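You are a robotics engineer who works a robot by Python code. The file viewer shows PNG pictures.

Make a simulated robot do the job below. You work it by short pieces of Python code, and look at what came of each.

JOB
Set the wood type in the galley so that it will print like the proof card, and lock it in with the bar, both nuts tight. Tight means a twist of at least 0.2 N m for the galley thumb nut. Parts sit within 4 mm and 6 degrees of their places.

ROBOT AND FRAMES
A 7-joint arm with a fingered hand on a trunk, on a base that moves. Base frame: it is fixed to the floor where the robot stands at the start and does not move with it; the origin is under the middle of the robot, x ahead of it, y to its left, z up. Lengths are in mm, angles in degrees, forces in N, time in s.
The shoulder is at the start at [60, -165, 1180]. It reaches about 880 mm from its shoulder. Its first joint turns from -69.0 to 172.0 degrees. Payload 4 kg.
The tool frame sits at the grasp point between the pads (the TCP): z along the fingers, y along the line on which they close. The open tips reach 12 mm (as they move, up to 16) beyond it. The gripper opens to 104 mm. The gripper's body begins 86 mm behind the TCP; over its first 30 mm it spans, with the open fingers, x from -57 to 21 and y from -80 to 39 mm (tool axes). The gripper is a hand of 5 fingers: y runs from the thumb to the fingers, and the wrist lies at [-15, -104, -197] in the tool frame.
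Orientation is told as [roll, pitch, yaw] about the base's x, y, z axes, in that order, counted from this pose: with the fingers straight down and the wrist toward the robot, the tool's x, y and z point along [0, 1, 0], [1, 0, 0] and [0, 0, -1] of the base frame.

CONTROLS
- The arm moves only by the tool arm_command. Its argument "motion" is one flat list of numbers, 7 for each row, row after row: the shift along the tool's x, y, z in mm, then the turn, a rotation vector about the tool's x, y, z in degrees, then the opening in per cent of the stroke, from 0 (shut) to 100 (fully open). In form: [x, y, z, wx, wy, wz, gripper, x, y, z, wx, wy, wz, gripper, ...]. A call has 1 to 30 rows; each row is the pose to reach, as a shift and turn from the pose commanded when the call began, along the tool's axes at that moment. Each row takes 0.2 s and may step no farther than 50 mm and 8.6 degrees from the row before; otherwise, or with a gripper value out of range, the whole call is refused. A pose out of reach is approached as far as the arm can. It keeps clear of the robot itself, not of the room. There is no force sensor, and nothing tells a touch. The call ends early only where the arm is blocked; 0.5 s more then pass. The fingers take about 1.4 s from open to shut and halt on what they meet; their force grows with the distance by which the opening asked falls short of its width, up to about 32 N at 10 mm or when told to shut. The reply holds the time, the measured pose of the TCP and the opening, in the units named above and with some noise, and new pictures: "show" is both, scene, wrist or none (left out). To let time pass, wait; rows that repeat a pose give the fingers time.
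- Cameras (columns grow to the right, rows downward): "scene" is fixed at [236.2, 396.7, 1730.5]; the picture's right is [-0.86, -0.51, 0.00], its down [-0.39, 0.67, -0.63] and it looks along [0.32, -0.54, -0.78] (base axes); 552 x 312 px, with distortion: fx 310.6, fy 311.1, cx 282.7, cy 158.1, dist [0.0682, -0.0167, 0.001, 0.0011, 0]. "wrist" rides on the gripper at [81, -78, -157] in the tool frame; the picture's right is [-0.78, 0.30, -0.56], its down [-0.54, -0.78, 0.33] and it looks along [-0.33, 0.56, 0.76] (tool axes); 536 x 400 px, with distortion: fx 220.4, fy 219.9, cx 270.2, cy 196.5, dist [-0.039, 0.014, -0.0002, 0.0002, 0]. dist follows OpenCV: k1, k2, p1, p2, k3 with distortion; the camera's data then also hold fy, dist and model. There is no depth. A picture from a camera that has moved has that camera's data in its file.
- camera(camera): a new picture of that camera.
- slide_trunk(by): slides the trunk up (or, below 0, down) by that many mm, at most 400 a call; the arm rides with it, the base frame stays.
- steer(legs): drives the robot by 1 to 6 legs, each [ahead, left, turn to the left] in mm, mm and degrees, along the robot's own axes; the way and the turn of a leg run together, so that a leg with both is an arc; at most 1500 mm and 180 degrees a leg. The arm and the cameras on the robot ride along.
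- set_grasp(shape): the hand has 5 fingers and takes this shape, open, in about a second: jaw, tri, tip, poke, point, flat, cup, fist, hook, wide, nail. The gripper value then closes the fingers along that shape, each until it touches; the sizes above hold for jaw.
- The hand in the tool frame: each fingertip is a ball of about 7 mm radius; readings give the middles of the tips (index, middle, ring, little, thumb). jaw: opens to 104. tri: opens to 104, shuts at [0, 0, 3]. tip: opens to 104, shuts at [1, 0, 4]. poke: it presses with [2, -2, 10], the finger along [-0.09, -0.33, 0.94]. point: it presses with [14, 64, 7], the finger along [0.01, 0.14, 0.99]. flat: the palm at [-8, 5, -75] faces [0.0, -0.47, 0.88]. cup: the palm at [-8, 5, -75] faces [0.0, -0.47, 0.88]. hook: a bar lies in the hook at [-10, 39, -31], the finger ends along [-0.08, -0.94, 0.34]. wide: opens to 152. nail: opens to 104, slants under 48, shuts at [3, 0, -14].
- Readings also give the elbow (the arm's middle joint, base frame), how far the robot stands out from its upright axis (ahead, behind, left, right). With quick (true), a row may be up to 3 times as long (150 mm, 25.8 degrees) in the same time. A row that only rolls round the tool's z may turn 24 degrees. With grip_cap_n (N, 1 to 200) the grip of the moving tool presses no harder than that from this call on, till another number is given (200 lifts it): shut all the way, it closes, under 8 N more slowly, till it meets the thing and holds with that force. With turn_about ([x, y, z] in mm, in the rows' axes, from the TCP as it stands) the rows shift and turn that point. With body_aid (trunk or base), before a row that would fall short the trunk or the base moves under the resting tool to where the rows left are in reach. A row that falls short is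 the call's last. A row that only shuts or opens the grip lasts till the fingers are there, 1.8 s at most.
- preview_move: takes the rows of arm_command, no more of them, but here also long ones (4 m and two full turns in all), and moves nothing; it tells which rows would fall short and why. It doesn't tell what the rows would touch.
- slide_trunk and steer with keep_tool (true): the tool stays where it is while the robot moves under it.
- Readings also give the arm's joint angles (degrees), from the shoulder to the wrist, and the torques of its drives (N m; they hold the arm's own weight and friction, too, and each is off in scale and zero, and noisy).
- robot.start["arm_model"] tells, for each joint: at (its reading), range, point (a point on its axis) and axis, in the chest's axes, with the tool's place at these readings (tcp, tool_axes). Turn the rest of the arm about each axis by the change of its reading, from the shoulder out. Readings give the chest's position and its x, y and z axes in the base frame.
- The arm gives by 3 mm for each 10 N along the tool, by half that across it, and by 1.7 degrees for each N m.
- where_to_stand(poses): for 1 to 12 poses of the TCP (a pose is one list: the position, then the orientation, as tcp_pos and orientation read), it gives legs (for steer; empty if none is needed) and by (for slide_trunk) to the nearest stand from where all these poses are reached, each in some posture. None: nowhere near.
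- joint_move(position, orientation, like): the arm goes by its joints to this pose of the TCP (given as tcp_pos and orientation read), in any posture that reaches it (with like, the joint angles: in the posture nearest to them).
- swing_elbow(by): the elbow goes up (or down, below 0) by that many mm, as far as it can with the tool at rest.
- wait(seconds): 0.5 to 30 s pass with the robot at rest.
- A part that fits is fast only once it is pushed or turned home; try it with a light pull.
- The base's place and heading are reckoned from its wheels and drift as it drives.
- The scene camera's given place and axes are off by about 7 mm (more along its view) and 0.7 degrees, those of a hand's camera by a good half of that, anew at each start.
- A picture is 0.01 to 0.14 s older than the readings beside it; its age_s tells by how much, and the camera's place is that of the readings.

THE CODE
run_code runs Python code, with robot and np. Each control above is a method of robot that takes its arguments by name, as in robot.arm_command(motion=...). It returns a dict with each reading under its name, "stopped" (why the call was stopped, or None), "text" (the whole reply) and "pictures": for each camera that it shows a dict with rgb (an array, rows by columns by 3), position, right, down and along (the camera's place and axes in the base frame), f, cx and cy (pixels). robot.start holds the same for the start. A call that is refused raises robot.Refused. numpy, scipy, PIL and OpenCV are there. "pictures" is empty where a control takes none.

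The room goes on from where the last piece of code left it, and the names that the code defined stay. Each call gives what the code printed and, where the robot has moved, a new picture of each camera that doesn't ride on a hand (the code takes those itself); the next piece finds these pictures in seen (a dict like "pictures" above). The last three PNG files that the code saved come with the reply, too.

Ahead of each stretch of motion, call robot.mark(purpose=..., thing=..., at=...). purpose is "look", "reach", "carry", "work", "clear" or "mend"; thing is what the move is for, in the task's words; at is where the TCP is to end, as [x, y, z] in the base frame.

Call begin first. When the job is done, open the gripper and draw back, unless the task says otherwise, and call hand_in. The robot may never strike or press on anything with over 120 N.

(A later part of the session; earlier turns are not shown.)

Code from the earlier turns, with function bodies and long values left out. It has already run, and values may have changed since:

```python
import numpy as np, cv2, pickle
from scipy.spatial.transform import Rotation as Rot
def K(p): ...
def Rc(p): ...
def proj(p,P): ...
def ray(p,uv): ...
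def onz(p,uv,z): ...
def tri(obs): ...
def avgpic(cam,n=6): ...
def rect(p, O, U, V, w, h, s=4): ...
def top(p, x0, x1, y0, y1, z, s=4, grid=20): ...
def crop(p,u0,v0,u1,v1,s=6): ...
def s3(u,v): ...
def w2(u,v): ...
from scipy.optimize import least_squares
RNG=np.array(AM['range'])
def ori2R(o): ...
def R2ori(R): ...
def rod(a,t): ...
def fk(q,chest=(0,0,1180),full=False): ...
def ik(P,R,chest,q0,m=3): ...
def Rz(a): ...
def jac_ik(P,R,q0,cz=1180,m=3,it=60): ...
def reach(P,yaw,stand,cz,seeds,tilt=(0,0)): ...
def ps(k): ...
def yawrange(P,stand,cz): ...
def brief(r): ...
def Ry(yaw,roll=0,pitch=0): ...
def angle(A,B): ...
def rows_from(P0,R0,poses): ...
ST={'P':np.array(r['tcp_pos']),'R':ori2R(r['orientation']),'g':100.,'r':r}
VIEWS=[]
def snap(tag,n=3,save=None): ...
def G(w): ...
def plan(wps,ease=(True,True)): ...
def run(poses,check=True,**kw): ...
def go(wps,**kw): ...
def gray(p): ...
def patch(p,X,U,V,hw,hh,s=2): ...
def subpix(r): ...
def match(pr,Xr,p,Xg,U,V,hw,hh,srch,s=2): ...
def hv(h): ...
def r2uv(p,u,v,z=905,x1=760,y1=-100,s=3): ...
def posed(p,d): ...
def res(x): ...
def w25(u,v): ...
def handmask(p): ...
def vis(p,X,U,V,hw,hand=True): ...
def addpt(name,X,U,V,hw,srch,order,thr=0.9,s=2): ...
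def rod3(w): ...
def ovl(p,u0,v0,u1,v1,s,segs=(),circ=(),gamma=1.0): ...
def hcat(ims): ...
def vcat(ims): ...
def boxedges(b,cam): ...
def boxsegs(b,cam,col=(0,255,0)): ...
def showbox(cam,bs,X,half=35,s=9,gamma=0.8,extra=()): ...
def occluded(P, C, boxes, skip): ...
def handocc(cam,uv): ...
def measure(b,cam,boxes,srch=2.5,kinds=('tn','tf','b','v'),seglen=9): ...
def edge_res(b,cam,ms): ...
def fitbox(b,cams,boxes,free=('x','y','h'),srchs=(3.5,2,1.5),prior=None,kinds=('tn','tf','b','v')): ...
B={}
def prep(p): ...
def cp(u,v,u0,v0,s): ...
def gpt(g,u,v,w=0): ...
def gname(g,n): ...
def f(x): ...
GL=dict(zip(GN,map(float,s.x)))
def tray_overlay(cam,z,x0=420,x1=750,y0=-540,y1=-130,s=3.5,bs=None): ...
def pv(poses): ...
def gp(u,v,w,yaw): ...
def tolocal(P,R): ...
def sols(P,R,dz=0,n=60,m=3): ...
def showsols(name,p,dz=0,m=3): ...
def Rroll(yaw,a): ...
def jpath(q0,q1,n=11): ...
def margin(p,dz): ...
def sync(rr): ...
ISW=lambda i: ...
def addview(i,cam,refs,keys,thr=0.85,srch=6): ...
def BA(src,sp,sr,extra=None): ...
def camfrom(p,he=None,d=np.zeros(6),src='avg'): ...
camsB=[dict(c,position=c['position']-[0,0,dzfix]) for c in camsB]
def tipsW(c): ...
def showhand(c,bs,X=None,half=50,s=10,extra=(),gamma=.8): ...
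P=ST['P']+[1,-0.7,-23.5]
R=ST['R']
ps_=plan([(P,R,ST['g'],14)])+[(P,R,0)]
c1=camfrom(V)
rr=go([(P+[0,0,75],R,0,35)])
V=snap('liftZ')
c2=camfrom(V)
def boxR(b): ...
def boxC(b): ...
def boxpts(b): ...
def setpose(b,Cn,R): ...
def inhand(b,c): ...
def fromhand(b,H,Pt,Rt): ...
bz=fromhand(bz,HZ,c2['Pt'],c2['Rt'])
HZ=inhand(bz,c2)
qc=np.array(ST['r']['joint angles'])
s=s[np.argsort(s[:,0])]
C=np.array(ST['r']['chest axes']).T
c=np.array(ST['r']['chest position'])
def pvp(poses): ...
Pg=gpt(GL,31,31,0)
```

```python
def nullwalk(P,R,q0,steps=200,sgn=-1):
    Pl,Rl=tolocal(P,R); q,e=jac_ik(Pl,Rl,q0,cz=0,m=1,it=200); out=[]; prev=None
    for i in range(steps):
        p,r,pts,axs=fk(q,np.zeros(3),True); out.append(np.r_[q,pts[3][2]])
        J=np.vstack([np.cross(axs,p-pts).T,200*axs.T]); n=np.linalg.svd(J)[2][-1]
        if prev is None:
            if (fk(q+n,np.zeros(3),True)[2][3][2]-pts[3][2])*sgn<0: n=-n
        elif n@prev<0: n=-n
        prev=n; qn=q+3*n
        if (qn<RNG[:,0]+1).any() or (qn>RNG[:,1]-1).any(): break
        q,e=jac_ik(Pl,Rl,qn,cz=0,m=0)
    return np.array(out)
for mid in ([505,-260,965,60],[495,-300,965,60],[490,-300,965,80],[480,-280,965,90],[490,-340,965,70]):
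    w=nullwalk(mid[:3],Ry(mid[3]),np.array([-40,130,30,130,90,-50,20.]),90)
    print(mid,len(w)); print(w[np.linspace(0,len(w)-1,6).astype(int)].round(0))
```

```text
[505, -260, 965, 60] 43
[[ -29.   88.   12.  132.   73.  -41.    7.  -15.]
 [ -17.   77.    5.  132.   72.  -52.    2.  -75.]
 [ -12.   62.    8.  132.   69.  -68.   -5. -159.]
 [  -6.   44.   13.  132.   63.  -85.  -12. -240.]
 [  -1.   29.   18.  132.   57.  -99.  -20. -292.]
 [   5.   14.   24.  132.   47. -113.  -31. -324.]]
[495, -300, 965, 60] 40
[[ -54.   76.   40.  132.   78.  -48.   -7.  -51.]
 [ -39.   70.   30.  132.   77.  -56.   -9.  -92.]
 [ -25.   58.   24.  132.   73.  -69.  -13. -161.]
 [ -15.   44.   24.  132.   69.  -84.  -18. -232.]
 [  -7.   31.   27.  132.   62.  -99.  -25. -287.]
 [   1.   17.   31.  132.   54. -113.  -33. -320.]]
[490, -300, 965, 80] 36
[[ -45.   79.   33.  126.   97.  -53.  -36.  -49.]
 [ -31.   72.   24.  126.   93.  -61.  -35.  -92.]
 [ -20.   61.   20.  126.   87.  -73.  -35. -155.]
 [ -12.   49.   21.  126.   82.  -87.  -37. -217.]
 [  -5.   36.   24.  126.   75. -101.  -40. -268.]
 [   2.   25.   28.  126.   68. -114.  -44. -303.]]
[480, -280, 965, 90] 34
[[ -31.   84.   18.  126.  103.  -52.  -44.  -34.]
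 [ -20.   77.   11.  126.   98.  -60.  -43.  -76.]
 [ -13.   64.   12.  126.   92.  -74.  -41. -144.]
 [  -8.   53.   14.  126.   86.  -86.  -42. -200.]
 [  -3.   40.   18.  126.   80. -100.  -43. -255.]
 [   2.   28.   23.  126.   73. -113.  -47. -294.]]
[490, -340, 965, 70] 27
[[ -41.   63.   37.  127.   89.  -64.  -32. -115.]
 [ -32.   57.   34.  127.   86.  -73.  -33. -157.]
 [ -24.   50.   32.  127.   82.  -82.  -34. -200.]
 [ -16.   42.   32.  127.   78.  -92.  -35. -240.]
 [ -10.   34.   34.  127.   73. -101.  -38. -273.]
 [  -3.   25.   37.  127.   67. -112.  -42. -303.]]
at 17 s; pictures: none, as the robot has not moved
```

```python
def jdev(qa,qb):
    pr=[fk(qa+(qb-qa)*t,np.zeros(3)) for t in np.linspace(0,1,21)]
    pts=np.array([C@p[0]+c for p in pr]); a,b=pts[0],pts[-1]; d=(b-a)/max(np.linalg.norm(b-a),1e-6)
    t=np.clip((pts-a)@d,0,np.linalg.norm(b-a)); dev=np.linalg.norm(pts-a-t[:,None]*d,axis=1).max()
    tilt=max(np.degrees(np.arccos(-(C@p[1])[2,2])) for p in pr)
    return round(dev),round(pts[:,2].min()),round(tilt)
for mid in ([505,-260,990,60],[520,-220,990,60],[520,-220,990,30],[510,-260,990,20],[490,-240,990,90],[530,-170,1000,60],[520,-200,1040,45]):
    w=nullwalk(mid[:3],Ry(mid[3]),np.array([0,75,0,130,70,-60,10.]),90)
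    for q1 in w[np.linspace(0,len(w)-1,4).astype(int)]:
        print(mid,q1.round(0),jdev(qc,q1[:7]))
```

```text
code33:6: RuntimeWarning: invalid value encountered in arccos
  tilt=max(np.degrees(np.arccos(-(C@p[1])[2,2])) for p in pr)
Traceback (most recent call last):
  File "code33", line 11, in <module>
    print(mid,q1.round(0),jdev(qc,q1[:7]))
                          ~~~~^^^^^^^^^^^
  File "code33", line 7, in jdev
    return round(dev),round(pts[:,2].min()),round(tilt)
                                            ~~~~~^^^^^^
ValueError: cannot convert float NaN to integer
at 17 s; pictures: none, as the robot has not moved
```

```python
def jdev(qa,qb):
    pr=[fk(qa+(qb-qa)*t,np.zeros(3)) for t in np.linspace(0,1,21)]
    pts=np.array([C@p[0]+c for p in pr]); a,b=pts[0],pts[-1]; d=(b-a)/max(np.linalg.norm(b-a),1e-6)
    t=np.clip((pts-a)@d,0,np.linalg.norm(b-a)); dev=np.linalg.norm(pts-a-t[:,None]*d,axis=1).max()
    tilt=max(np.degrees(np.arccos(np.clip(-(C@p[1])[2,2],-1,1))) for p in pr)
    return round(dev),round(pts[:,2].min()),round(tilt)
for mid in ([505,-260,990,60],[520,-220,990,60],[520,-220,990,30],[510,-260,990,20],[490,-240,990,90],[530,-170,1000,60],[520,-200,1040,45]):
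    w=nullwalk(mid[:3],Ry(mid[3]),np.array([0,75,0,130,70,-60,10.]),90)
    for q1 in w[np.linspace(0,len(w)-1,4).astype(int)]:
        print(mid,q1.round(0),jdev(qc,q1[:7]))
```

```text
[505, -260, 990, 60] [-17.  77.  10. 133.  75. -56.   2. -72.] (40, 966, 13)
[505, -260, 990, 60] [  -7.   58.   11.  133.   70.  -76.   -5. -175.] (74, 966, 13)
[505, -260, 990, 60] [  -1.   39.   16.  133.   64.  -94.  -13. -258.] (106, 966, 13)
[505, -260, 990, 60] [   7.   20.   23.  133.   53. -113.  -24. -311.] (144, 966, 14)
[520, -220, 990, 60] [  13.   71.  -17.  131.   69.  -63.    7. -108.] (117, 966, 12)
[520, -220, 990, 60] [   7.   54.   -3.  131.   65.  -79.   -0. -194.] (127, 966, 12)
[520, -220, 990, 60] [   8.   35.    7.  131.   57.  -97.  -10. -269.] (150, 966, 12)
[520, -220, 990, 60] [  12.   16.   16.  131.   45. -113.  -23. -313.] (183, 966, 15)
[520, -220, 990, 30] [  16.   65.  -21.  138.   45.  -79.   45. -140.] (126, 966, 9)
[520, -220, 990, 30] [   8.   46.   -6.  138.   40.  -93.   30. -231.] (135, 966, 10)
[520, -220, 990, 30] [   8.   25.    4.  138.   30. -105.   12. -300.] (156, 966, 13)
[520, -220, 990, 30] [  11.    6.   12.  138.   17. -114.   -8. -327.] (185, 966, 17)
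[510, -260, 990, 20] [   2.   72.  -10.  143.   42.  -78.   56. -107.] (75, 966, 8)
[510, -260, 990, 20] [  -1.   51.    2.  143.   38.  -92.   39. -211.] (90, 966, 9)
[510, -260, 990, 20] [   1.   30.    9.  143.   30. -105.   20. -290.] (115, 966, 12)
[510, -260, 990, 20] [   7.    9.   17.  143.   16. -114.   -2. -330.] (149, 966, 18)
[490, -240, 990, 90] [ 10.  75. -14. 126.  95. -64. -33. -85.] (113, 966, 23)
[490, -240, 990, 90] [   5.   61.   -1.  126.   88.  -79.  -33. -163.] (120, 966, 22)
[490, -240, 990, 90] [   7.   44.    8.  126.   80.  -97.  -35. -238.] (140, 966, 22)
[490, -240, 990, 90] [  11.   28.   15.  126.   71. -114.  -39. -289.] (165, 966, 21)
[530, -170, 1000, 60] [  37.   66.  -40.  128.   66.  -66.   15. -109.] (170, 966, 10)
[530, -170, 1000, 60] [  23.   53.  -19.  128.   61.  -80.    8. -185.] (169, 966, 10)
[530, -170, 1000, 60] [  18.   34.   -5.  128.   53.  -97.   -3. -262.] (185, 966, 12)
[530, -170, 1000, 60] [  18.   13.    7.  128.   39. -113.  -19. -307.] (215, 966, 15)
[520, -200, 1040, 45] [  32.   68.  -27.  136.   62.  -76.   32. -104.] (145, 966, 9)
[520, -200, 1040, 45] [  23.   57.  -13.  136.   59.  -87.   25. -166.] (147, 966, 9)
[520, -200, 1040, 45] [  19.   42.   -4.  136.   53. -100.   17. -229.] (158, 966, 10)
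[520, -200, 1040, 45] [  20.   26.    4.  136.   44. -113.    5. -279.] (178, 966, 13)
at 17 s; pictures: none, as the robot has not moved
```

```python
rr=robot.joint_move(position=[505,-260,990],orientation=[0,0,60],like=[-5,52,12,133,68,-82,-8]); sync(rr); print(rr['text'])
ST['P']=np.array([505,-260,990.]); ST['R']=Ry(60)
V=snap('mid2',save='b.png')
Pg=gpt(GL,31,31,0); Pg[2]=920
p_=plan([(Pg,Ry(104),0,45)]); print(len(p_),pvp(p_))
p2=p_+[(np.array([600,-200,930.]),Ry(100),30),(np.array([655,-437,930.]),Ry(92),30),(np.array([655,-437,889.]),Ry(92),30),(np.array([600,-200,930.]),Ry(100),30),(Pg,Ry(104),0),(np.array([560,-220,930.]),Ry(50),30),(np.array([503,-476,930.]),Ry(-18),30),(np.array([503,-476,889.]),Ry(-18),30),(np.array([560,-220,930.]),Ry(0),30),(Pg,Ry(14),0)]
print(pvp(p2))
```

```text
t: 21.1
tcp_pos: [505.8, -260.6, 989.2]
orientation: [0.4, 0.1, 59.9]
gripper_width: 19.9
shape: tip
fingertips: [[-0.3, 17.3, 3.8], [-7.9, -2.1, -59.7], [-25.2, -5.0, -66.0], [-36.6, -4.6, -70.4], [0.2, -19.0, 3.4]]
joint angles: [-4.6, 53.1, 11.2, 133.5, 68.2, -81.2, -5.5]
joint torques: [5.36, 10.38, 7.18, 3.67, 0.18, 0.75, -0.3]
elbow: [279.0, -575.8, 1047.9]
trunk travel left (down, up): [-743.0, 167.0]
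robot x, y, heading: [55.8, -189.4, 22.0]
stands out: [447.0, 240.0, 240.0, 523.0]
chest position: [60.2, -195.1, 1249.5]
chest axes: [[0.9272, 0.3745, -0.0013], [-0.3744, 0.9272, 0.0032], [0.0024, -0.0025, 1.0]]
9 every row is in reach
every row is in reach
at 21 s; pictures: scene, b.png
```

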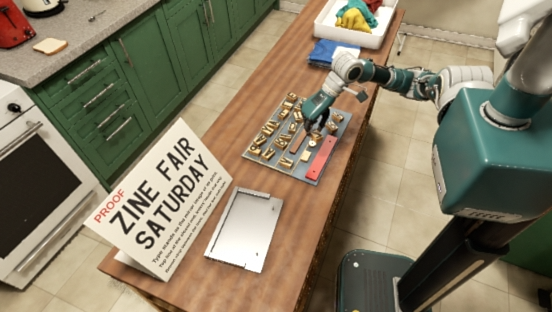

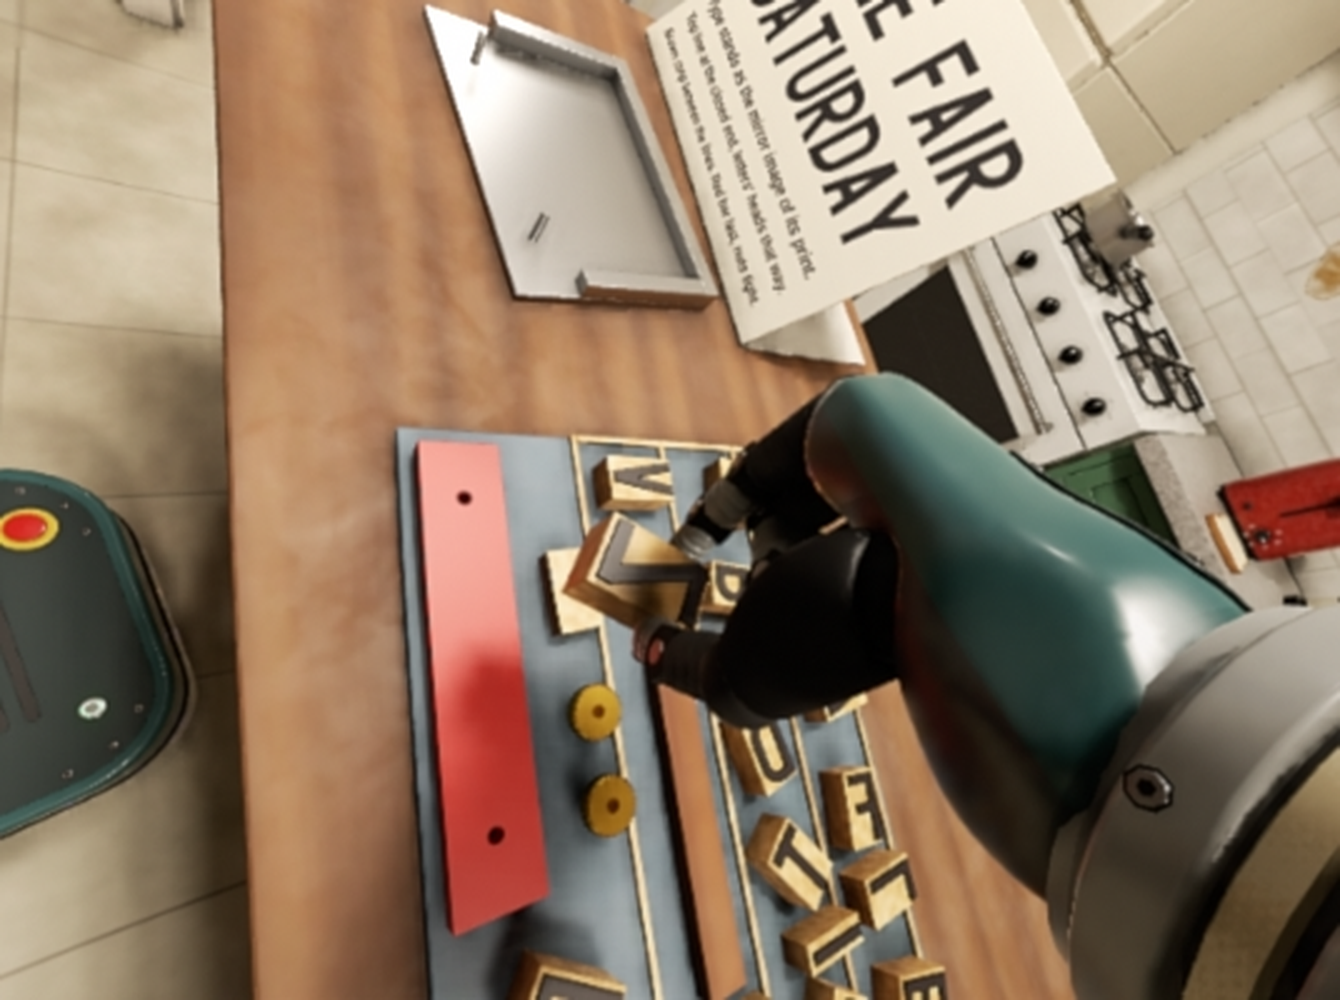

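```python
GL['z']=869.6
def place_pose(b,H,g,u,v,w,head=0,tiltR=None):
    """TCP pose that puts the held block's bottom centre at galley (u,v,w)"""
    Rb=Rz(g['h']+head)
    if tiltR is not None: Rb=tiltR@Rb
    Cn=gpt(g,u,v,w)+Rb@[0,0,b['H']/2]
    Rt=Rb@H[1].T
    return Cn-Rt@H[0],Rt
def rails(g):
    out=[]
    for u,v,L,W in ((g['W']/2,-g['t']/2,g['t'],g['W']+2*g['t']),(-g['t']/2,g['Ls']/2,g['Ls'],g['t']),(g['W']+g['t']/2,g['Ls']/2,g['Ls'],g['t'])):
        p=gpt(g,u,v); out.append(dict(x=p[0],y=p[1],z=g['z'],h=g['h'],L=L,W=W,H=g['Hr'],any=1))
    return out
def gsegs(g):
    names=[('fLO','fRO'),('fLI','fRI'),('fRI','rIT'),('fRO','rOT'),('rIT','rOT'),('fLI','lIT'),('fLO','lOT'),('lIT','lOT'),('pNL','pNR'),('pNR','rOB'),('sRb','sRt'),('sLb','sLt'),('rIT','rIB'),('lIT','lIB'),('rOT','rOB')]
    sg=[(gname(g,a),gname(g,b),(0,200,255)) for a,b in names]
    sg+=[(gpt(g,0,0),gpt(g,g['W'],0),(255,255,0)),(gpt(g,0,0),gpt(g,0,g['Ls']),(255,255,0)),(gpt(g,g['W'],0),gpt(g,g['W'],g['Ls']),(255,255,0))]
    return sg
P,R=place_pose(bz,HZ,GL,33,24,28,180); print(P,R2ori(R))
rr=go([(P+[-15,-45,25],R,0,45,40),(P,R,0,35)]); print(rr['joint angles'])
V=snap('gZ'); c=camfrom(V)
bz=fromhand(bz,HZ,c['Pt'],c['Rt'])
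ovl(c,100,60,400,340,4.5 and 4,segs=gsegs(GL)+boxsegs(bz,c)).save('a.png')
```

```text
[618.98607889  26.95363479 916.8522839 ] [  0.86527758   0.10425948 104.15148315]
t 23.3 tcp [619.1, 26.2, 916.5] [1.0, 0.0, 104.2] w 19.5 err [ 0.1 -0.8 -0.4] rows 9
[49.7, 16.2, -37.2, 70.7, 68.5, -83.1, -51.4]
at 23 s; pictures: scene, a.png
```

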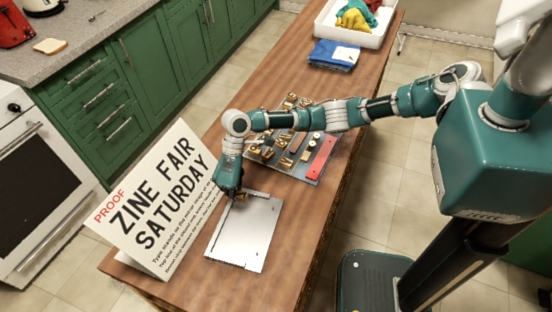

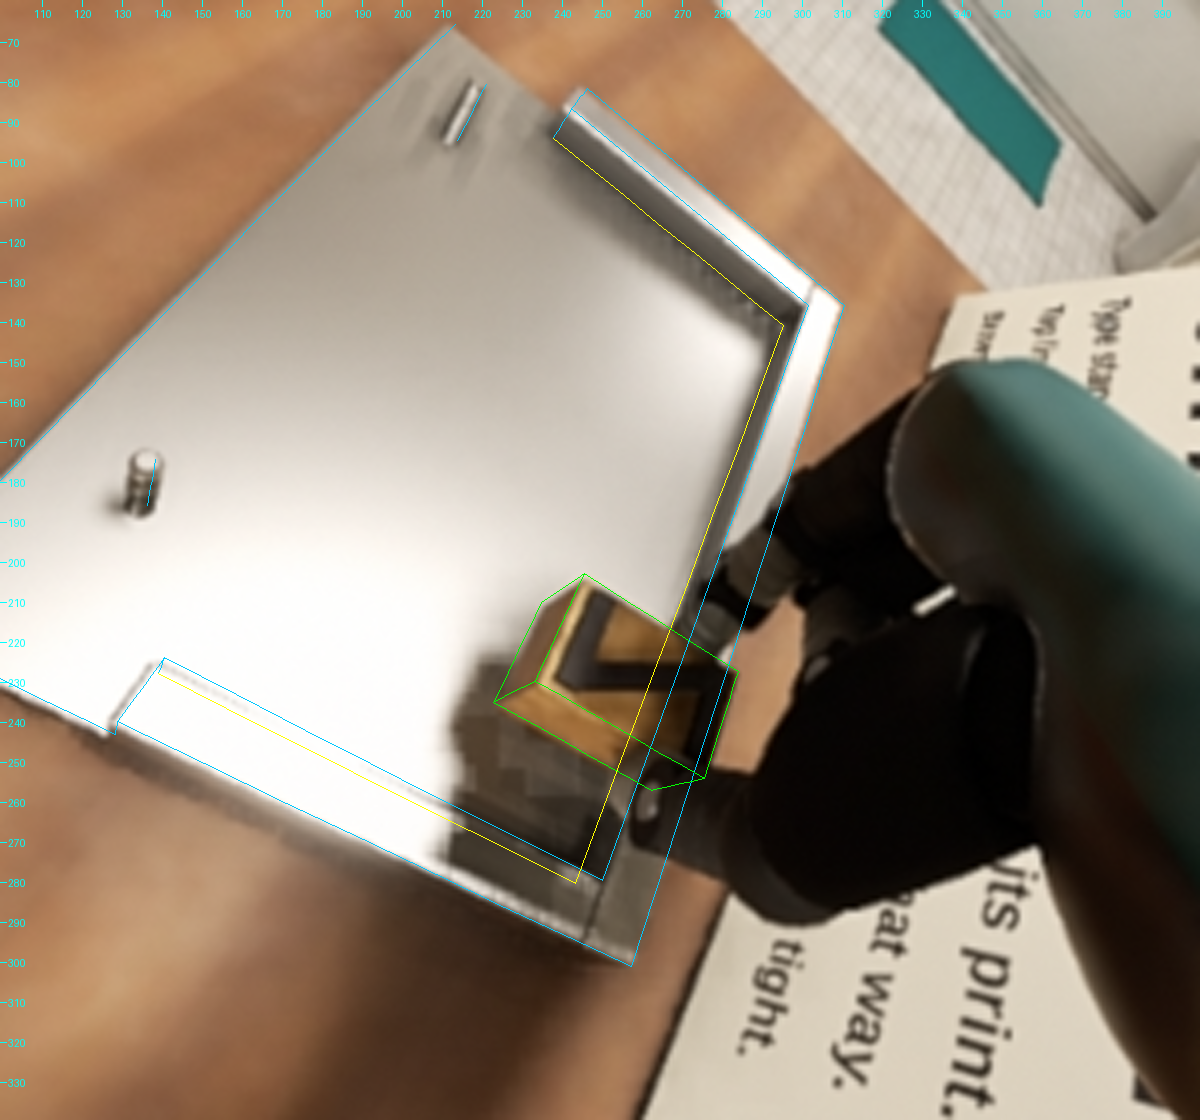

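```python
def gedges(g):
    W,t,H,Ls,Lp=g['W'],g['t'],g['Hr'],g['Ls'],g['Lp']
    E=[((0,0,H),(W,0,H),1),((-t,-t,H),(W+t,-t,H),.7),((W,0,H),(W,Ls,H),1),((W+t,-t,H),(W+t,Ls,H),.7),((0,0,H),(0,Ls,H),.6),((-t,-t,H),(-t,Ls,H),.7),
       ((-t,Lp,0),(W+t,Lp,0),.7),((-t,Ls+3,0),(-t,Lp,0),.6),((W+t,Ls+3,0),(W+t,Lp,0),.6),((-t,Ls,H),(0,Ls,H),.5),((W,Ls,H),(W+t,Ls,H),.5)]
    return [(gpt(g,*a),gpt(g,*b),w) for a,b,w in E]
def gmeasure(g,cam,boxes,srch):
    im=prep(cam); out=[]
    for ei,(A,Bp,wt) in enumerate(gedges(g)):
        L=np.linalg.norm(Bp-A); ns=max(1,int(round(L/14))); mg=2.5/L
        for s_ in range(ns):
            ts=mg+(1-2*mg)*(s_+np.linspace(0.05,.95,7))/ns; X=A+ts[:,None]*(Bp-A)
            if ((X-cam['position'])@cam['along']).min()<60: continue
            uv=proj(cam,X)
            if handocc(cam,uv).any() or occluded(X,cam['position'],[dict(b,L=b['L']+5,W=b['W']+5) for b in boxes],None).any(): continue
            t=uv[-1]-uv[0]
            if np.linalg.norm(t)<2: continue
            t/=np.linalg.norm(t); n=np.array([-t[1],t[0]]); ds=np.arange(-srch-1,srch+1.01,.25)
            Q=(uv[:,None,:]+ds[None,:,None]*n).astype(np.float32)
            pr=cv2.remap(im,Q[...,0],Q[...,1],cv2.INTER_CUBIC).mean(0); gq=pr[4:]-pr[:-4]; dd=ds[2:-2]
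            sc=np.sqrt((gq**2).sum(1)/3); w=sc*np.exp(-(dd/(srch*1.2))**2/2); k=int(np.argmax(w))
            while 0<k<len(sc)-1 and (sc[k+1]>sc[k] or sc[k-1]>sc[k]): k+=1 if sc[k+1]>sc[k] else -1
            if k==0 or k==len(sc)-1 or sc[k]<10: continue
            off=dd[k]+.125*(sc[k-1]-sc[k+1])/(sc[k-1]-2*sc[k]+sc[k+1]-1e-9)
            out.append((ei,ts[3],n,uv[3]@n+off,wt*min(1,sc[k]/30)))
    return out
def gres(g,cam,ms):
    if not ms: return np.zeros(0)
    E=gedges(g); X=np.array([E[m[0]][0]+m[1]*(E[m[0]][1]-E[m[0]][0]) for m in ms]); uv=proj(cam,X)
    return ((uv*np.array([m[2] for m in ms])).sum(1)-np.array([m[3] for m in ms]))*np.array([m[4] for m in ms])
def fitgal_multi(g,cams,boxes_per,free,sp=0.6,sr=0.1,prior={}):
    g=dict(g); g0=dict(g); n=len(cams); d=np.zeros((n,6))
    for srch in (3,2,1.5):
        ms=[gmeasure(g,posed(c,dd),bs,srch) for c,dd,bs in zip(cams,d,boxes_per)]
        def f(x):
            gg=dict(g); gg.update(zip(free,x)); D=x[len(free):].reshape(n,6)
            return np.r_[np.concatenate([gres(gg,posed(c,dd),m) for c,dd,m in zip(cams,D,ms)])/0.3,[(gg[k]-g0[k])/prior.get(k,3) for k in free],(D[:,:3]/sp).ravel(),(D[:,3:]/sr).ravel()]
        s=least_squares(f,np.r_[[g[k] for k in free],d.ravel()],loss='soft_l1'); g.update(zip(free,map(float,s.x))); d=s.x[len(free):].reshape(n,6)
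    sd=np.sqrt(np.diag(np.linalg.inv(s.jac.T@s.jac)))[:len(free)]
    return g,d,[len(m) for m in ms],sd
cm2=camfrom(VIEWS[-2]); gcams=[camsB[1],camsB[2],camsB[5],camsB[6],cm2,c]
g,d,ns,sd=fitgal_multi(GL,gcams,[[],[],[],[],[],[bz]],['x','y','h','z','W','t','Hr','Ls','Lp'])
print({k:round(v,2) for k,v in g.items()},ns,sd.round(2)); print(d.round(2))
cc=posed(c,d[-1])
ovl(cc,100,60,400,340,4,segs=gsegs(g)).save('a.png')
print(tri([(cc,cp(146,461,100,60,4)),(posed(camsB[6],d[3]),w25(153,330)),(posed(camsB[1],d[0]),cp(311,474,155,0,6))]), gname(g,'sRt'))
```

```text
{'x': 640.82, 'y': -1.22, 'h': 14.81, 'z': 869.53, 'W': 210.4, 't': 13.54, 'Hr': 13.11, 'Ls': 105.49, 'Lp': 150.71, 'us': 75.26, 'vs': 125.61, 'Hs': 23.84} [91, 57, 57, 43, 89, 71] [0.73 0.68 0.07 0.77 0.67 0.13 0.25 0.43 0.45]
[[ 0.08 -0.19  0.03 -0.04 -0.01 -0.01]
 [ 0.03 -0.06 -0.01 -0.05 -0.04 -0.03]
 [ 0.    0.02 -0.04 -0.04 -0.02 -0.02]
 [ 0.22 -0.13 -0.05 -0.05 -0.    0.01]
 [ 0.17  0.1   0.24 -0.03 -0.06  0.03]
 [-0.77  0.26 -0.16  0.02  0.19 -0.04]]
(array([510.09245614,  -5.4274369 , 894.22513897]), [0.26463908036421974, 0.43002747490251747, 0.21376119888399125]) [511.73545989  -4.36684687 893.36594444]
at 23 s; pictures: a.png
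```

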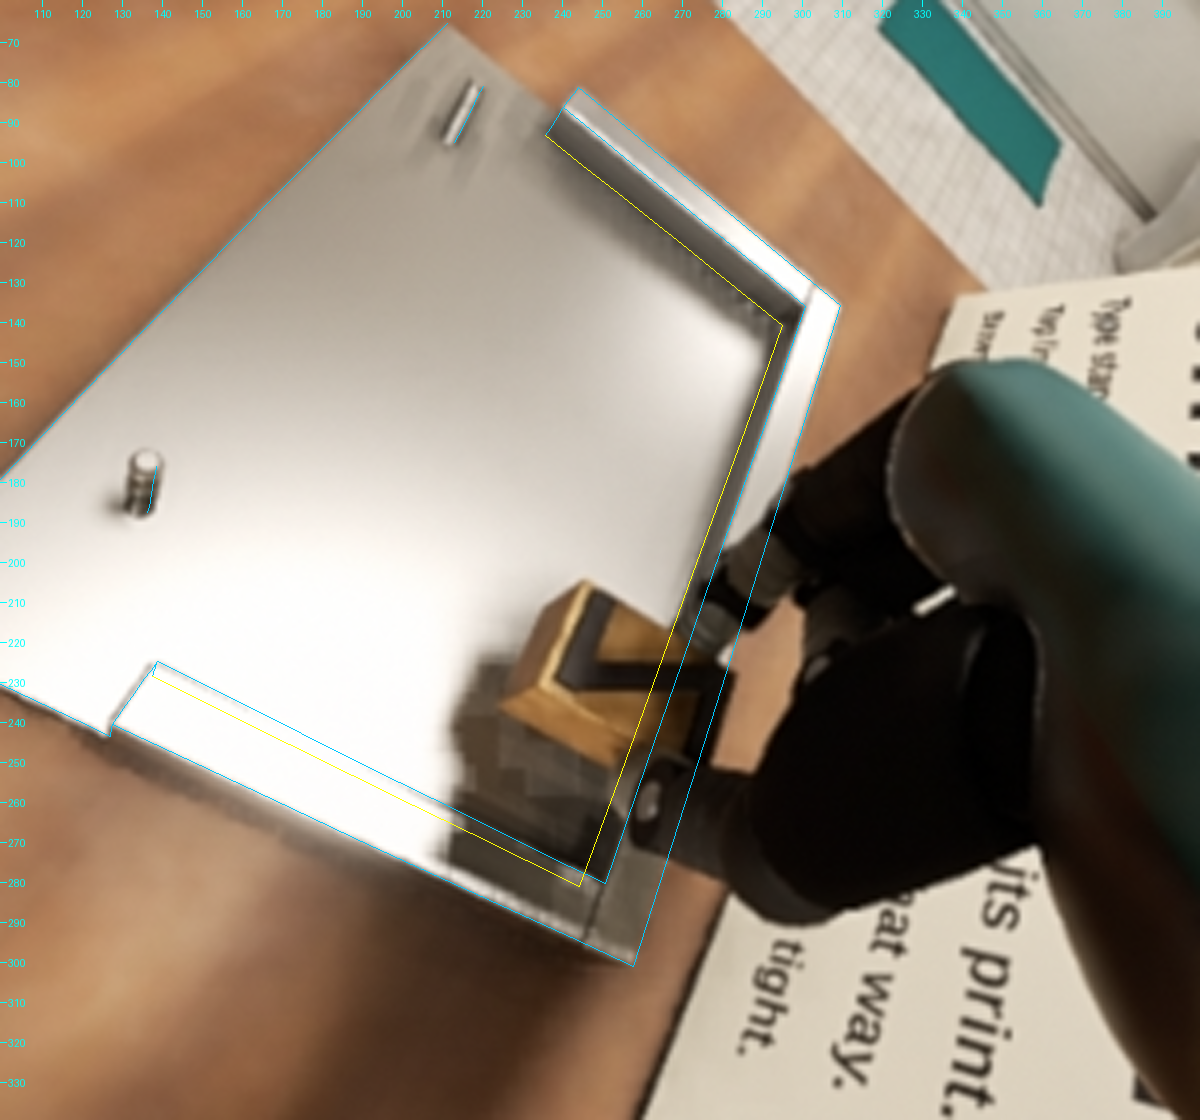

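```python
GL=g; GL.update(us=75.6,vs=127.2,Hs=24.5)
def localize(c,held=(),verbose=True):
    """pose of this view against the galley"""
    g,d,ns,sd=fitgal_multi(GL,[c],[list(held)+list(SET.values())],[],sp=1.0,sr=0.15)
    q=posed(c,d[0]); Rd=rod3(d[0,3:]); q['Rt']=Rd@c['Rt']; q['Pt']=q['position']+Rd@(c['Pt']-c['position'])
    if verbose: print('loc',ns,d[0].round(2),'dTCP',(q['Pt']-c['Pt']).round(2))
    return q
SET={}
def tocmd(c,P,R): return ST['P']+(P-c['Pt']),R@c['Rt'].T@ST['R']
def guv(X,g=None):
    g=g or GL; U,V=hv(g['h']); d=np.array(X,float)-[g['x'],g['y'],g['z']]; return np.array([d@V,-d@U,d[2]])
def gtilt(du=0,dv=0):
    """du: right side up (deg); dv: head side up (deg)"""
    U,V=hv(GL['h']); return rod3(-U*du-V*dv)
print(gtilt(7,0)@-hv(GL['h'])[1],gtilt(0,7)@hv(GL['h'])[0])
c=localize(c,[bz])
lift=13*np.sin(np.radians(7))
T=gtilt(7,0)
w1=tocmd(c,*place_pose(bz,HZ,GL,16.5,23.2,12,180,T)); w2_=tocmd(c,*place_pose(bz,HZ,GL,16,23,lift+.8,180,T)); w3=tocmd(c,*place_pose(bz,HZ,GL,12.5,20.5,lift+.6,180,T))
robot.mark(purpose='carry',thing='wood type Z',at=list(w3[0]))
rr=go([(*w1,0,16,6),(*w2_,0,8,2),(*w3,0,3)]); print(rr['fingertips'])
V=snap('setZ'); c3=localize(camfrom(V),[bz])
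b2=fromhand(bz,HZ,c3['Pt'],c3['Rt']); print(guv(boxC(b2)).round(1),[guv(t).round(1) for t in tipsW(c3)])
showhand(c3,[b2],extra=gsegs(GL),gamma=.6).save('a.png')
```

```text
[ 0.25363364 -0.95959254  0.12186934] [0.95959254 0.25363364 0.12186934]
loc [71] [-0.71  0.21 -0.29  0.04  0.22 -0.06] dTCP [-1.21  0.27 -0.43]
t 24.7 tcp [626.0, 12.9, 891.2] [0.5, 7.5, 104.6] w 19.6 err [-1.5  1.9  0.2] rows 5
[[-0.3, 17.3, 3.8], [-7.9, -2.1, -59.7], [-25.2, -5.0, -66.0], [-36.6, -4.6, -70.4], [1.6, -18.4, 3.3]]
loc [67] [ 0.01 -1.48 -0.55  0.03  0.1  -0.01] dTCP [-0.28 -1.41 -0.62]
[14.5 21.2 12.5] [array([32.3, 11.1, 15.1]), array([-3. , 13.2, 20.3])]
at 25 s; pictures: scene, a.png
```

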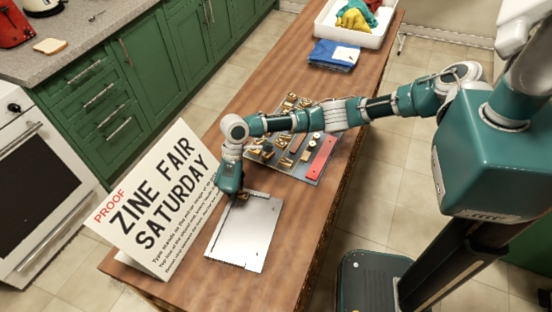

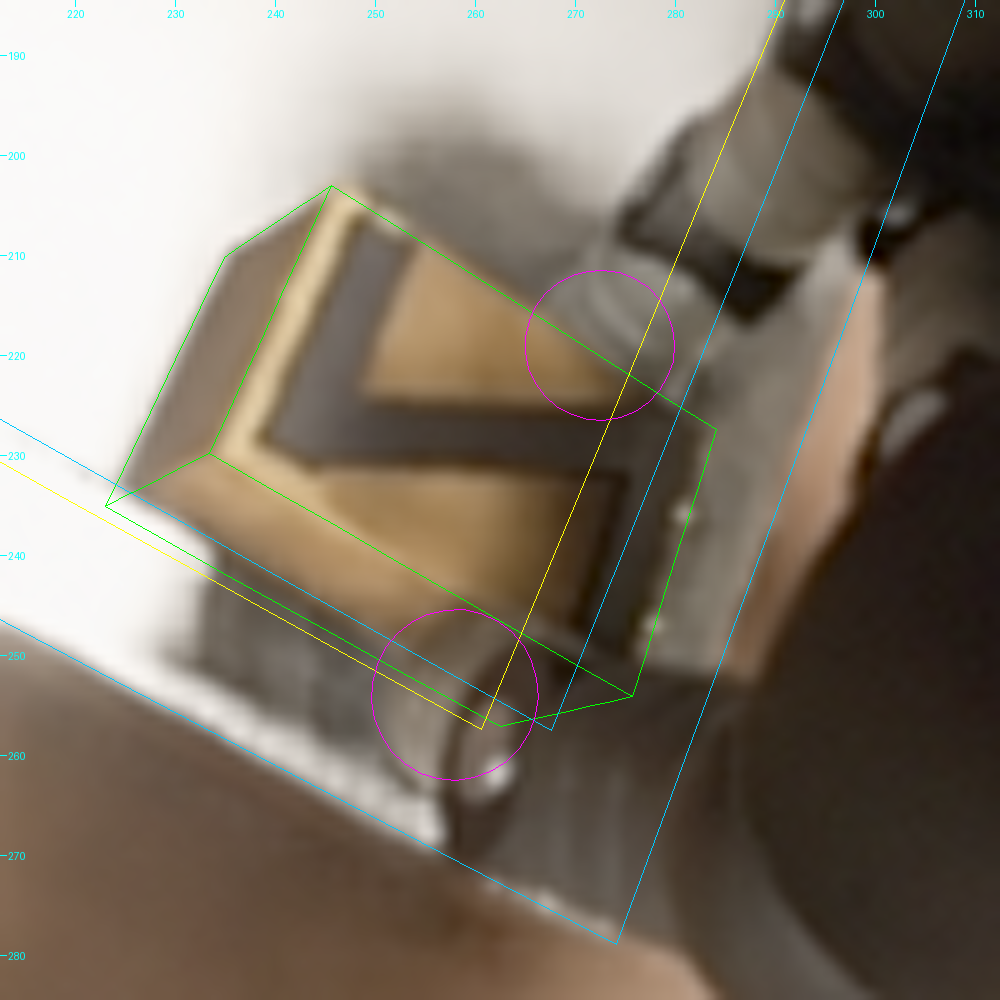

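```python
ZTR=932
def gbox(k,u,v,head=0):
    p=gpt(GL,u,v); return dict(B[k],x=p[0],y=p[1],z=GL['z'],h=GL['h']+head,r=0,p=0)
TRAY=set(B)-{'Z'}
SET['Z']=gbox('Z',13,21,180)
TIPMID=np.array([0.3,-0.9,3.5])
def grasp_pose(b,yawoff,along=0,side=0,hgt=16.3,shift=0,roll=0):
    U,V=hv(b['h']); R=Ry(b['h']+yawoff)@rod3([roll,0,0])
    X=np.array([b['x'],b['y'],b['z']+hgt])+U*along+V*side+R[:,1]*shift
    return X-R@TIPMID,R
def release(k,w,up=14,thing=None):
    P=ST['P']; R=ST['R']
    robot.mark(purpose='clear',thing=thing or 'wood type '+k[0],at=list(P+[0,0,up]))
    return [(P,R,G(w)),(P,R,G(w))]
def pvfull(poses):
    t=pvp(poses)
    if 'every row' not in t: print('PREVIEW',t); raise RuntimeError('unreachable')
def leave_and_hover(kprev,wrel,k,gp_,wopen,via=(),thing=None,dz=24):
    P0,R0=ST['P'].copy(),ST['R'].copy(); P,R=gp_
    robot.mark(purpose='clear',thing='wood type '+kprev[0] if len(kprev)<3 and kprev!='sp' else kprev,at=list(P0+[0,0,12]))
    run([(P0,R0,G(wrel))])
    robot.mark(purpose='reach',thing=thing or 'wood type '+k[0],at=list(P))
    wps=[([P0[0],P0[1],ZTR],R0,G(wrel),25,22)]+[(v[0],v[1],G(wopen),45,60) for v in via]+[([P[0],P[1],ZTR+2],R,G(wopen),45,25),(P+[0,0,dz],R,G(wopen),20)]
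    ps_=plan(wps); pvfull(ps_+[(P,R,G(wopen))]); rr=run(ps_,check=False); print('q',rr['joint angles'],rr['fingertips'][0],rr['fingertips'][4])
def look_pick(k,save='a.png',free=('x','y','h')):
    V=snap('hov'+k); c=camfrom(V); b=dict(B[k]); others=[B[j] for j in TRAY if j!=k]
    o=fitbox(b,[c],others,free=free,srchs=(3,2,1.5),prior={'x':2,'y':2,'h':3})
    print(k,o,{a:(round(b[a],1),round(b[a]-B[k][a],1)) for a in free})
    near=[x for x in others if np.hypot(x['x']-b['x'],x['y']-b['y'])<65]
    I=showhand(c,[b]+near,half=55,s=7); 
    if save: I.save(save)
    return c,b,I
gI=grasp_pose(B['I2'],90,along=13,shift=0.7)
leave_and_hover('Z',33,'I2',gI,19)
c,b,I=look_pick('I2')
```

```text
t 26.2 tcp [626.6, 11.3, 890.6] [0.4, 7.5, 104.5] w 35.1 err [-0.9  0.3 -0.4] rows 1
t 29.4 tcp [665.7, -435.0, 914.4] [0.0, 0.1, 92.5] w 18.8 err [1.9 0.  0.8] rows 13
q [22.2, 59.8, -7.3, 69.6, 94.2, -91.0, -82.5] [1.5, 15.8, 4.2] [0.1, -16.4, 3.0]
I2 (17, 0.15, [0.24, 0.22, 0.85]) {'x': (651.8, 1.3), 'y': (-437.5, -0.3), 'h': (3.5, 1.0)}
at 29 s; pictures: scene, a.png
```

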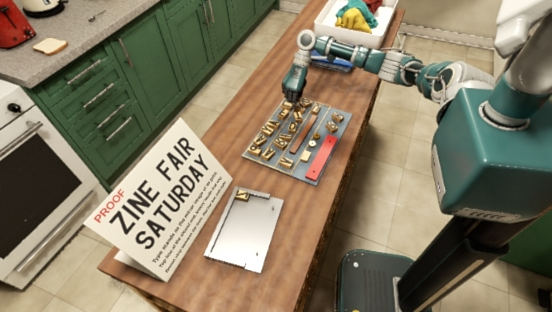

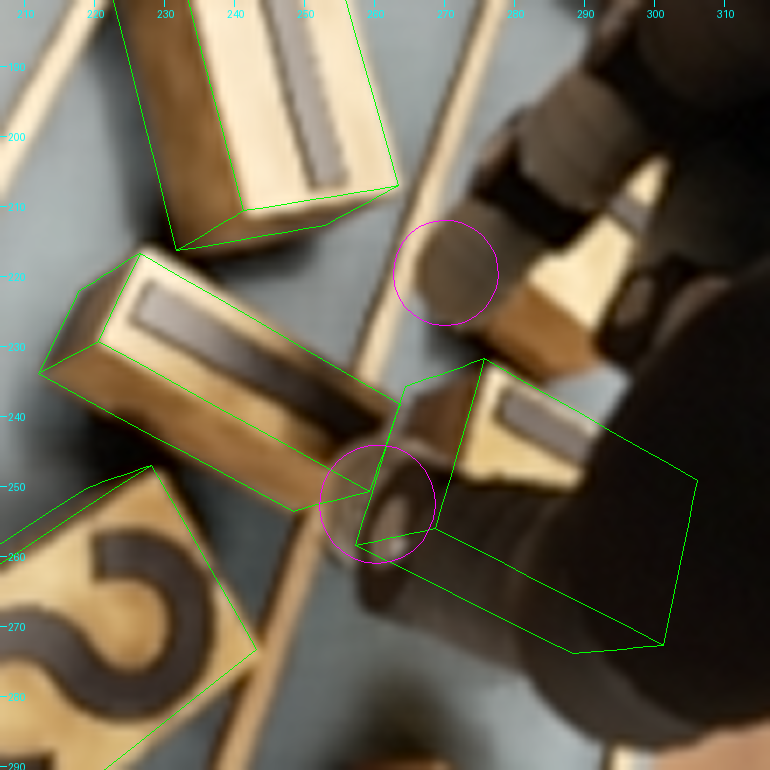

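```python
HELD={}
def name(k): return {'sp':'wood type space','strip':'brown strip','bar':'red bar'}.get(k,'wood type '+k[0])
def pick_and_carry(k,c,b,gp_,dest,via=(),cap=10,ztr=None):
    ztr=ztr or ZTR
    P,R=tocmd(c,*gp_)
    H=[gp_[1].T@(boxC(b)-gp_[0]),gp_[1].T@boxR(b)]; H[0][1]=-0.2+(H[0][1] if abs(H[0][1])>4 else 0)
    Pd,Rd=dest(b,H)
    robot.mark(purpose='reach',thing=name(k),at=list(P))
    P1=P+[0,0,np.clip(ST['P'][2]-P[2]-10,3,14)]
    rr=run(plan([(P1,R,ST['g'],14,3),(P,R,ST['g'],10)])+[(P,R,0)],grip_cap_n=cap)
    print('tips',rr['fingertips'][0],rr['fingertips'][4])
    V=snap('grip'+k,n=2); cg=camfrom(V)
    gap=rr['fingertips'][0][1]-rr['fingertips'][4][1]-13.6
    if gap<6: raise RuntimeError('empty')
    TRAY.discard(k); HELD.update(k=k,b=dict(b,r=0,p=0),H=H,cg=cg)
    robot.mark(purpose='carry',thing=name(k),at=list(Pd))
    wps=[([P[0],P[1],ztr+6],R,0,25,18)]+[(v[0],v[1],0,45,60) for v in via]+[([Pd[0],Pd[1],max(ztr,Pd[2]+6)],Rd,0,45,25),(Pd,Rd,0,20)]
    ps_=plan(wps); pvfull(ps_+[(Pd-[0,0,26],Rd,0)]); rr=run(ps_,check=False); print('q',rr['joint angles'])
def fit_held(c,extra=()):
    b=fromhand(HELD['b'],HELD['H'],c['Pt'],c['Rt']); b0=dict(b)
    o=fitbox(b,[c],list(extra),free=('x','y','z','h','r','p'),srchs=(3,2,1.5),prior={'x':1.5,'y':1.5,'z':.6,'h':2.5,'r':1.5,'p':1.5})
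    print('held',o,{a:round(b[a]-b0[a],1) for a in 'xyzhrp'})
    return b
def look_place(save='a.png'):
    k=HELD['k']; V=snap('g'+k); c=camfrom(V)
    cg=HELD.pop('cg',None)
    if cg is not None:
        b=fit_held(cg); HELD['H']=inhand(b,cg); HELD['I0']=showhand(cg,[b],half=40,s=7)
    b=fromhand(HELD['b'],HELD['H'],c['Pt'],c['Rt'])
    c=localize(c,[b]); b=fit_held(c); HELD['H']=inhand(b,c); print('H',HELD['H'][0].round(1),'at',guv(boxC(b)).round(1))
    for j,s_ in SET.items():
        if np.hypot(s_['x']-b['x'],s_['y']-b['y'])>75: continue
        t=dict(s_); o=fitbox(t,[c],[x for jj,x in SET.items() if jj!=j]+[b]+rails(GL),srchs=(3,2,1.5),prior={'x':1.5,'y':1.5,'h':2})
        print('  ',j,o,guv(boxC(t))[:2].round(1),round((t['h']-GL['h']+90)%180-90,1))
        if o and o[0]>=6: SET[j]=t
    I=showhand(c,[b]+list(SET.values()),X=c['Pt']-[0,0,25],half=70,s=7,extra=gsegs(GL),gamma=.7)
    if save: hcat([I,HELD['I0']]).save(save)
    return c
gI=grasp_pose(b,90,along=13,shift=0.5)
pick_and_carry('I2',c,b,gI,lambda b,H:place_pose(b,H,GL,52,24,28,0))
c=look_place()
```

```text
t 31.7 tcp [664.2, -434.6, 889.7] [0.1, 0.1, 93.7] w 10.4 err [0.1 0.3 0.4] rows 4
tips [1.5, 11.3, 3.7] [-0.1, -10.1, 3.2]
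t 35.6 tcp [617.0, 46.5, 917.4] [0.2, -0.3, 104.9] w 11.3 err [-0.1 -0.   0.1] rows 14
q [50.6, 13.8, -37.8, 68.6, 67.5, -82.1, -52.1]
held (13, 0.09, [0.31, 0.43, 0.64, 1.49, 0.95, 0.9]) {'x': np.float64(1.0), 'y': np.float64(0.5), 'z': np.float64(0.1), 'h': np.float64(3.0), 'r': np.float64(0.5), 'p': np.float64(0.3)}
loc [65] [ 0.19 -1.39 -0.91 -0.01  0.11 -0.04] dTCP [-0.02 -1.45 -1.03]
held (13, 0.09, [0.31, 0.35, 0.59, 1.05, 0.86, 1.05]) {'x': np.float64(-0.0), 'y': np.float64(-0.2), 'z': np.float64(0.0), 'h': np.float64(-1.5), 'r': np.float64(-0.5), 'p': np.float64(-0.3)}
H [12.3  0.   9. ] at [51.2 24.  37.8]
   Z (22, 0.04, [0.1, 0.09, 0.43]) [14.1 21.9] 0.7
at 36 s; pictures: scene, a.png
```

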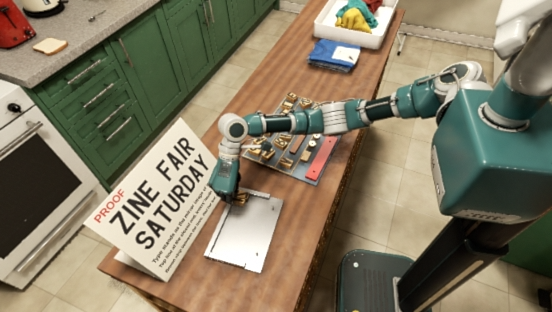

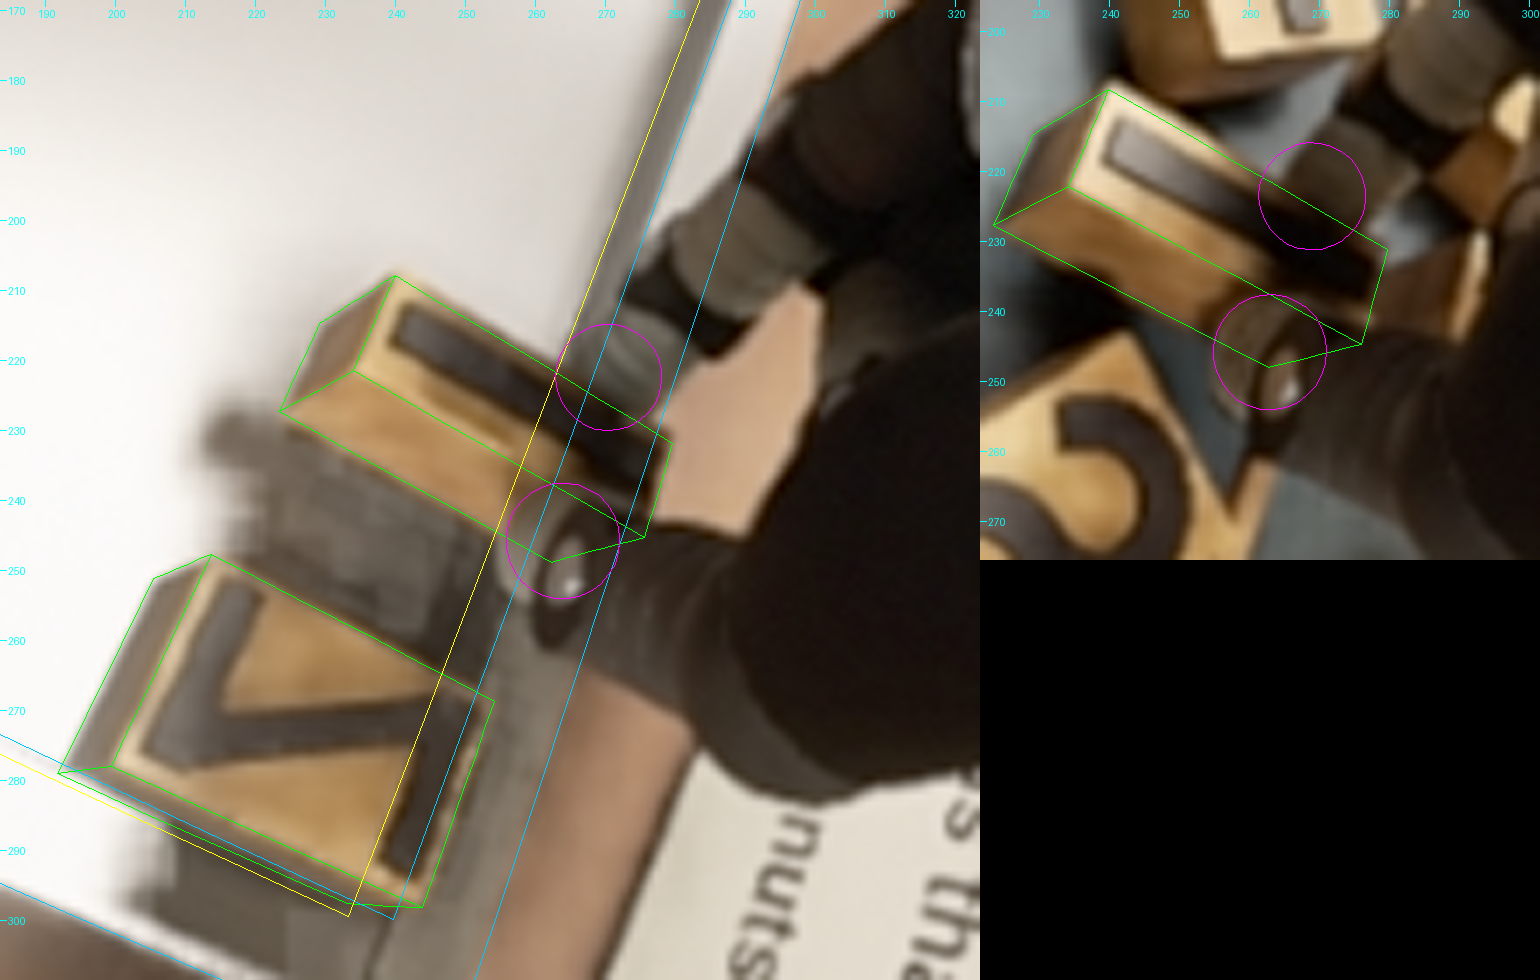

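```python
def setdown(c,pts,head=0,T=None):
    """pts: (u,v,w,speed,blend) of the block's bottom centre"""
    k=HELD['k']; b=HELD['b']; H=HELD['H']
    wps=[(*tocmd(c,*place_pose(b,H,GL,u,v,w,head,T)),0,sp,bl) for u,v,w,sp,bl in pts]
    robot.mark(purpose='carry',thing=name(k),at=list(wps[-1][0]))
    rr=go(wps); V=snap('set'+k,n=2); c3=camfrom(V); b2=fromhand(b,H,c3['Pt'],c3['Rt']); c3=localize(c3,[b2]); b2=fit_held(c3)
    print('set',k,guv(boxC(b2)-boxR(b2)@[0,0,b['H']/2]).round(1),'yaw',round((b2['h']-GL['h']+90)%180-90,1),'tips',[guv(t).round(1) for t in tipsW(c3)])
    return c3,b2
def ret_rows(P,R,dest):
    e=R2ori(R); ye=e[2]+(360 if e[2]<-130 else 0); Pd,yd=dest; out=[(P,R,0),(np.array([P[0],P[1],ZTR]),R,0)]
    for t in (.25,.5,.75,1): out.append((np.array([P[0]+(Pd[0]-P[0])*t,P[1]+(Pd[1]-P[1])*t,ZTR]),Ry(ye+(yd-ye)*t),0))
    return out+[(np.array([Pd[0],Pd[1],889.]),Ry(yd),0)]
def leave_and_hover(kprev,wrel,k,gp_,wopen,dest,via=(),dz=24):
    P0,R0=ST['P'].copy(),ST['R'].copy(); P,R=gp_
    if kprev:
        robot.mark(purpose='clear',thing=name(kprev),at=list(P0))
        run([(P0,R0,G(wrel))]); HELD.clear()
    robot.mark(purpose='reach',thing=name(k),at=list(P))
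    wps=[([P0[0],P0[1],ZTR],R0,ST['g'],25,20)]+[(v[0],v[1],G(wopen),45,60) for v in via]+[([P[0],P[1],ZTR+2],R,G(wopen),45,25),(P+[0,0,dz],R,G(wopen),20)]
    ps_=plan(wps); q=ps_
    if len(q)>23: q=[q[i] for i in np.unique(np.linspace(0,len(q)-1,23).round().astype(int))]
    pvfull(q+ret_rows(P,R,dest)); rr=run(ps_,check=False); print('q',rr['joint angles'],rr['fingertips'][0],rr['fingertips'][4])
c3,b2=setdown(c,[(52.5,22.5,8,16,3),(52.5,22.2,0.2,6,0)])
SET['I2']=gbox('I2',52.5,22.2)
I1_=showhand(c3,[b2,SET['Z']],extra=gsegs(GL),gamma=.6,s=7)
gN=grasp_pose(B['N'],0,hgt=16.5,roll=-2)
leave_and_hover('I2',19,'N',gN,49,(gpt(GL,75,21),14.8))
c,b,I=look_pick('N',None); hcat([I1_,I]).save('a.png')
```

```text
t 36.5 tcp [619.6, 47.3, 891.4] [-0.2, 0.1, 103.2] w 11.4 err [ 1.  -0.7  1. ] rows 3
loc [64] [ 0.21 -0.3  -0.82  0.04  0.21 -0.02] dTCP [-0.32 -0.22 -0.97]
held (12, 0.07, [0.26, 0.52, 0.62, 1.54, 1.1, 0.89]) {'x': np.float64(-0.4), 'y': np.float64(0.7), 'z': np.float64(0.1), 'h': np.float64(0.5), 'r': np.float64(0.3), 'p': np.float64(0.5)}
set I2 [53.3 21.8  1.5] yaw 0.4 tips [array([65.2,  9.3, 17.4]), array([41.2, 10.5, 19.1])]
t 37.9 tcp [619.5, 47.3, 891.3] [-0.2, 0.1, 103.2] w 19.0 err [ 0.9 -0.7  0.9] rows 1
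t 42.9 tcp [503.0, -476.0, 913.9] [-0.1, -2.1, -18.1] w 47.8 err [-0.7  0.9  0.1] rows 19
q [-35.8, 32.3, 37.4, 135.2, 23.0, -79.9, 38.8] [-1.1, 31.2, 4.3] [0.0, -31.8, 3.1]
N (24, 0.05, [0.16, 0.12, 0.44]) {'x': (502.2, -0.9), 'y': (-476.7, -0.3), 'h': (-17.8, 0.3)}
at 43 s; pictures: scene, a.png
```

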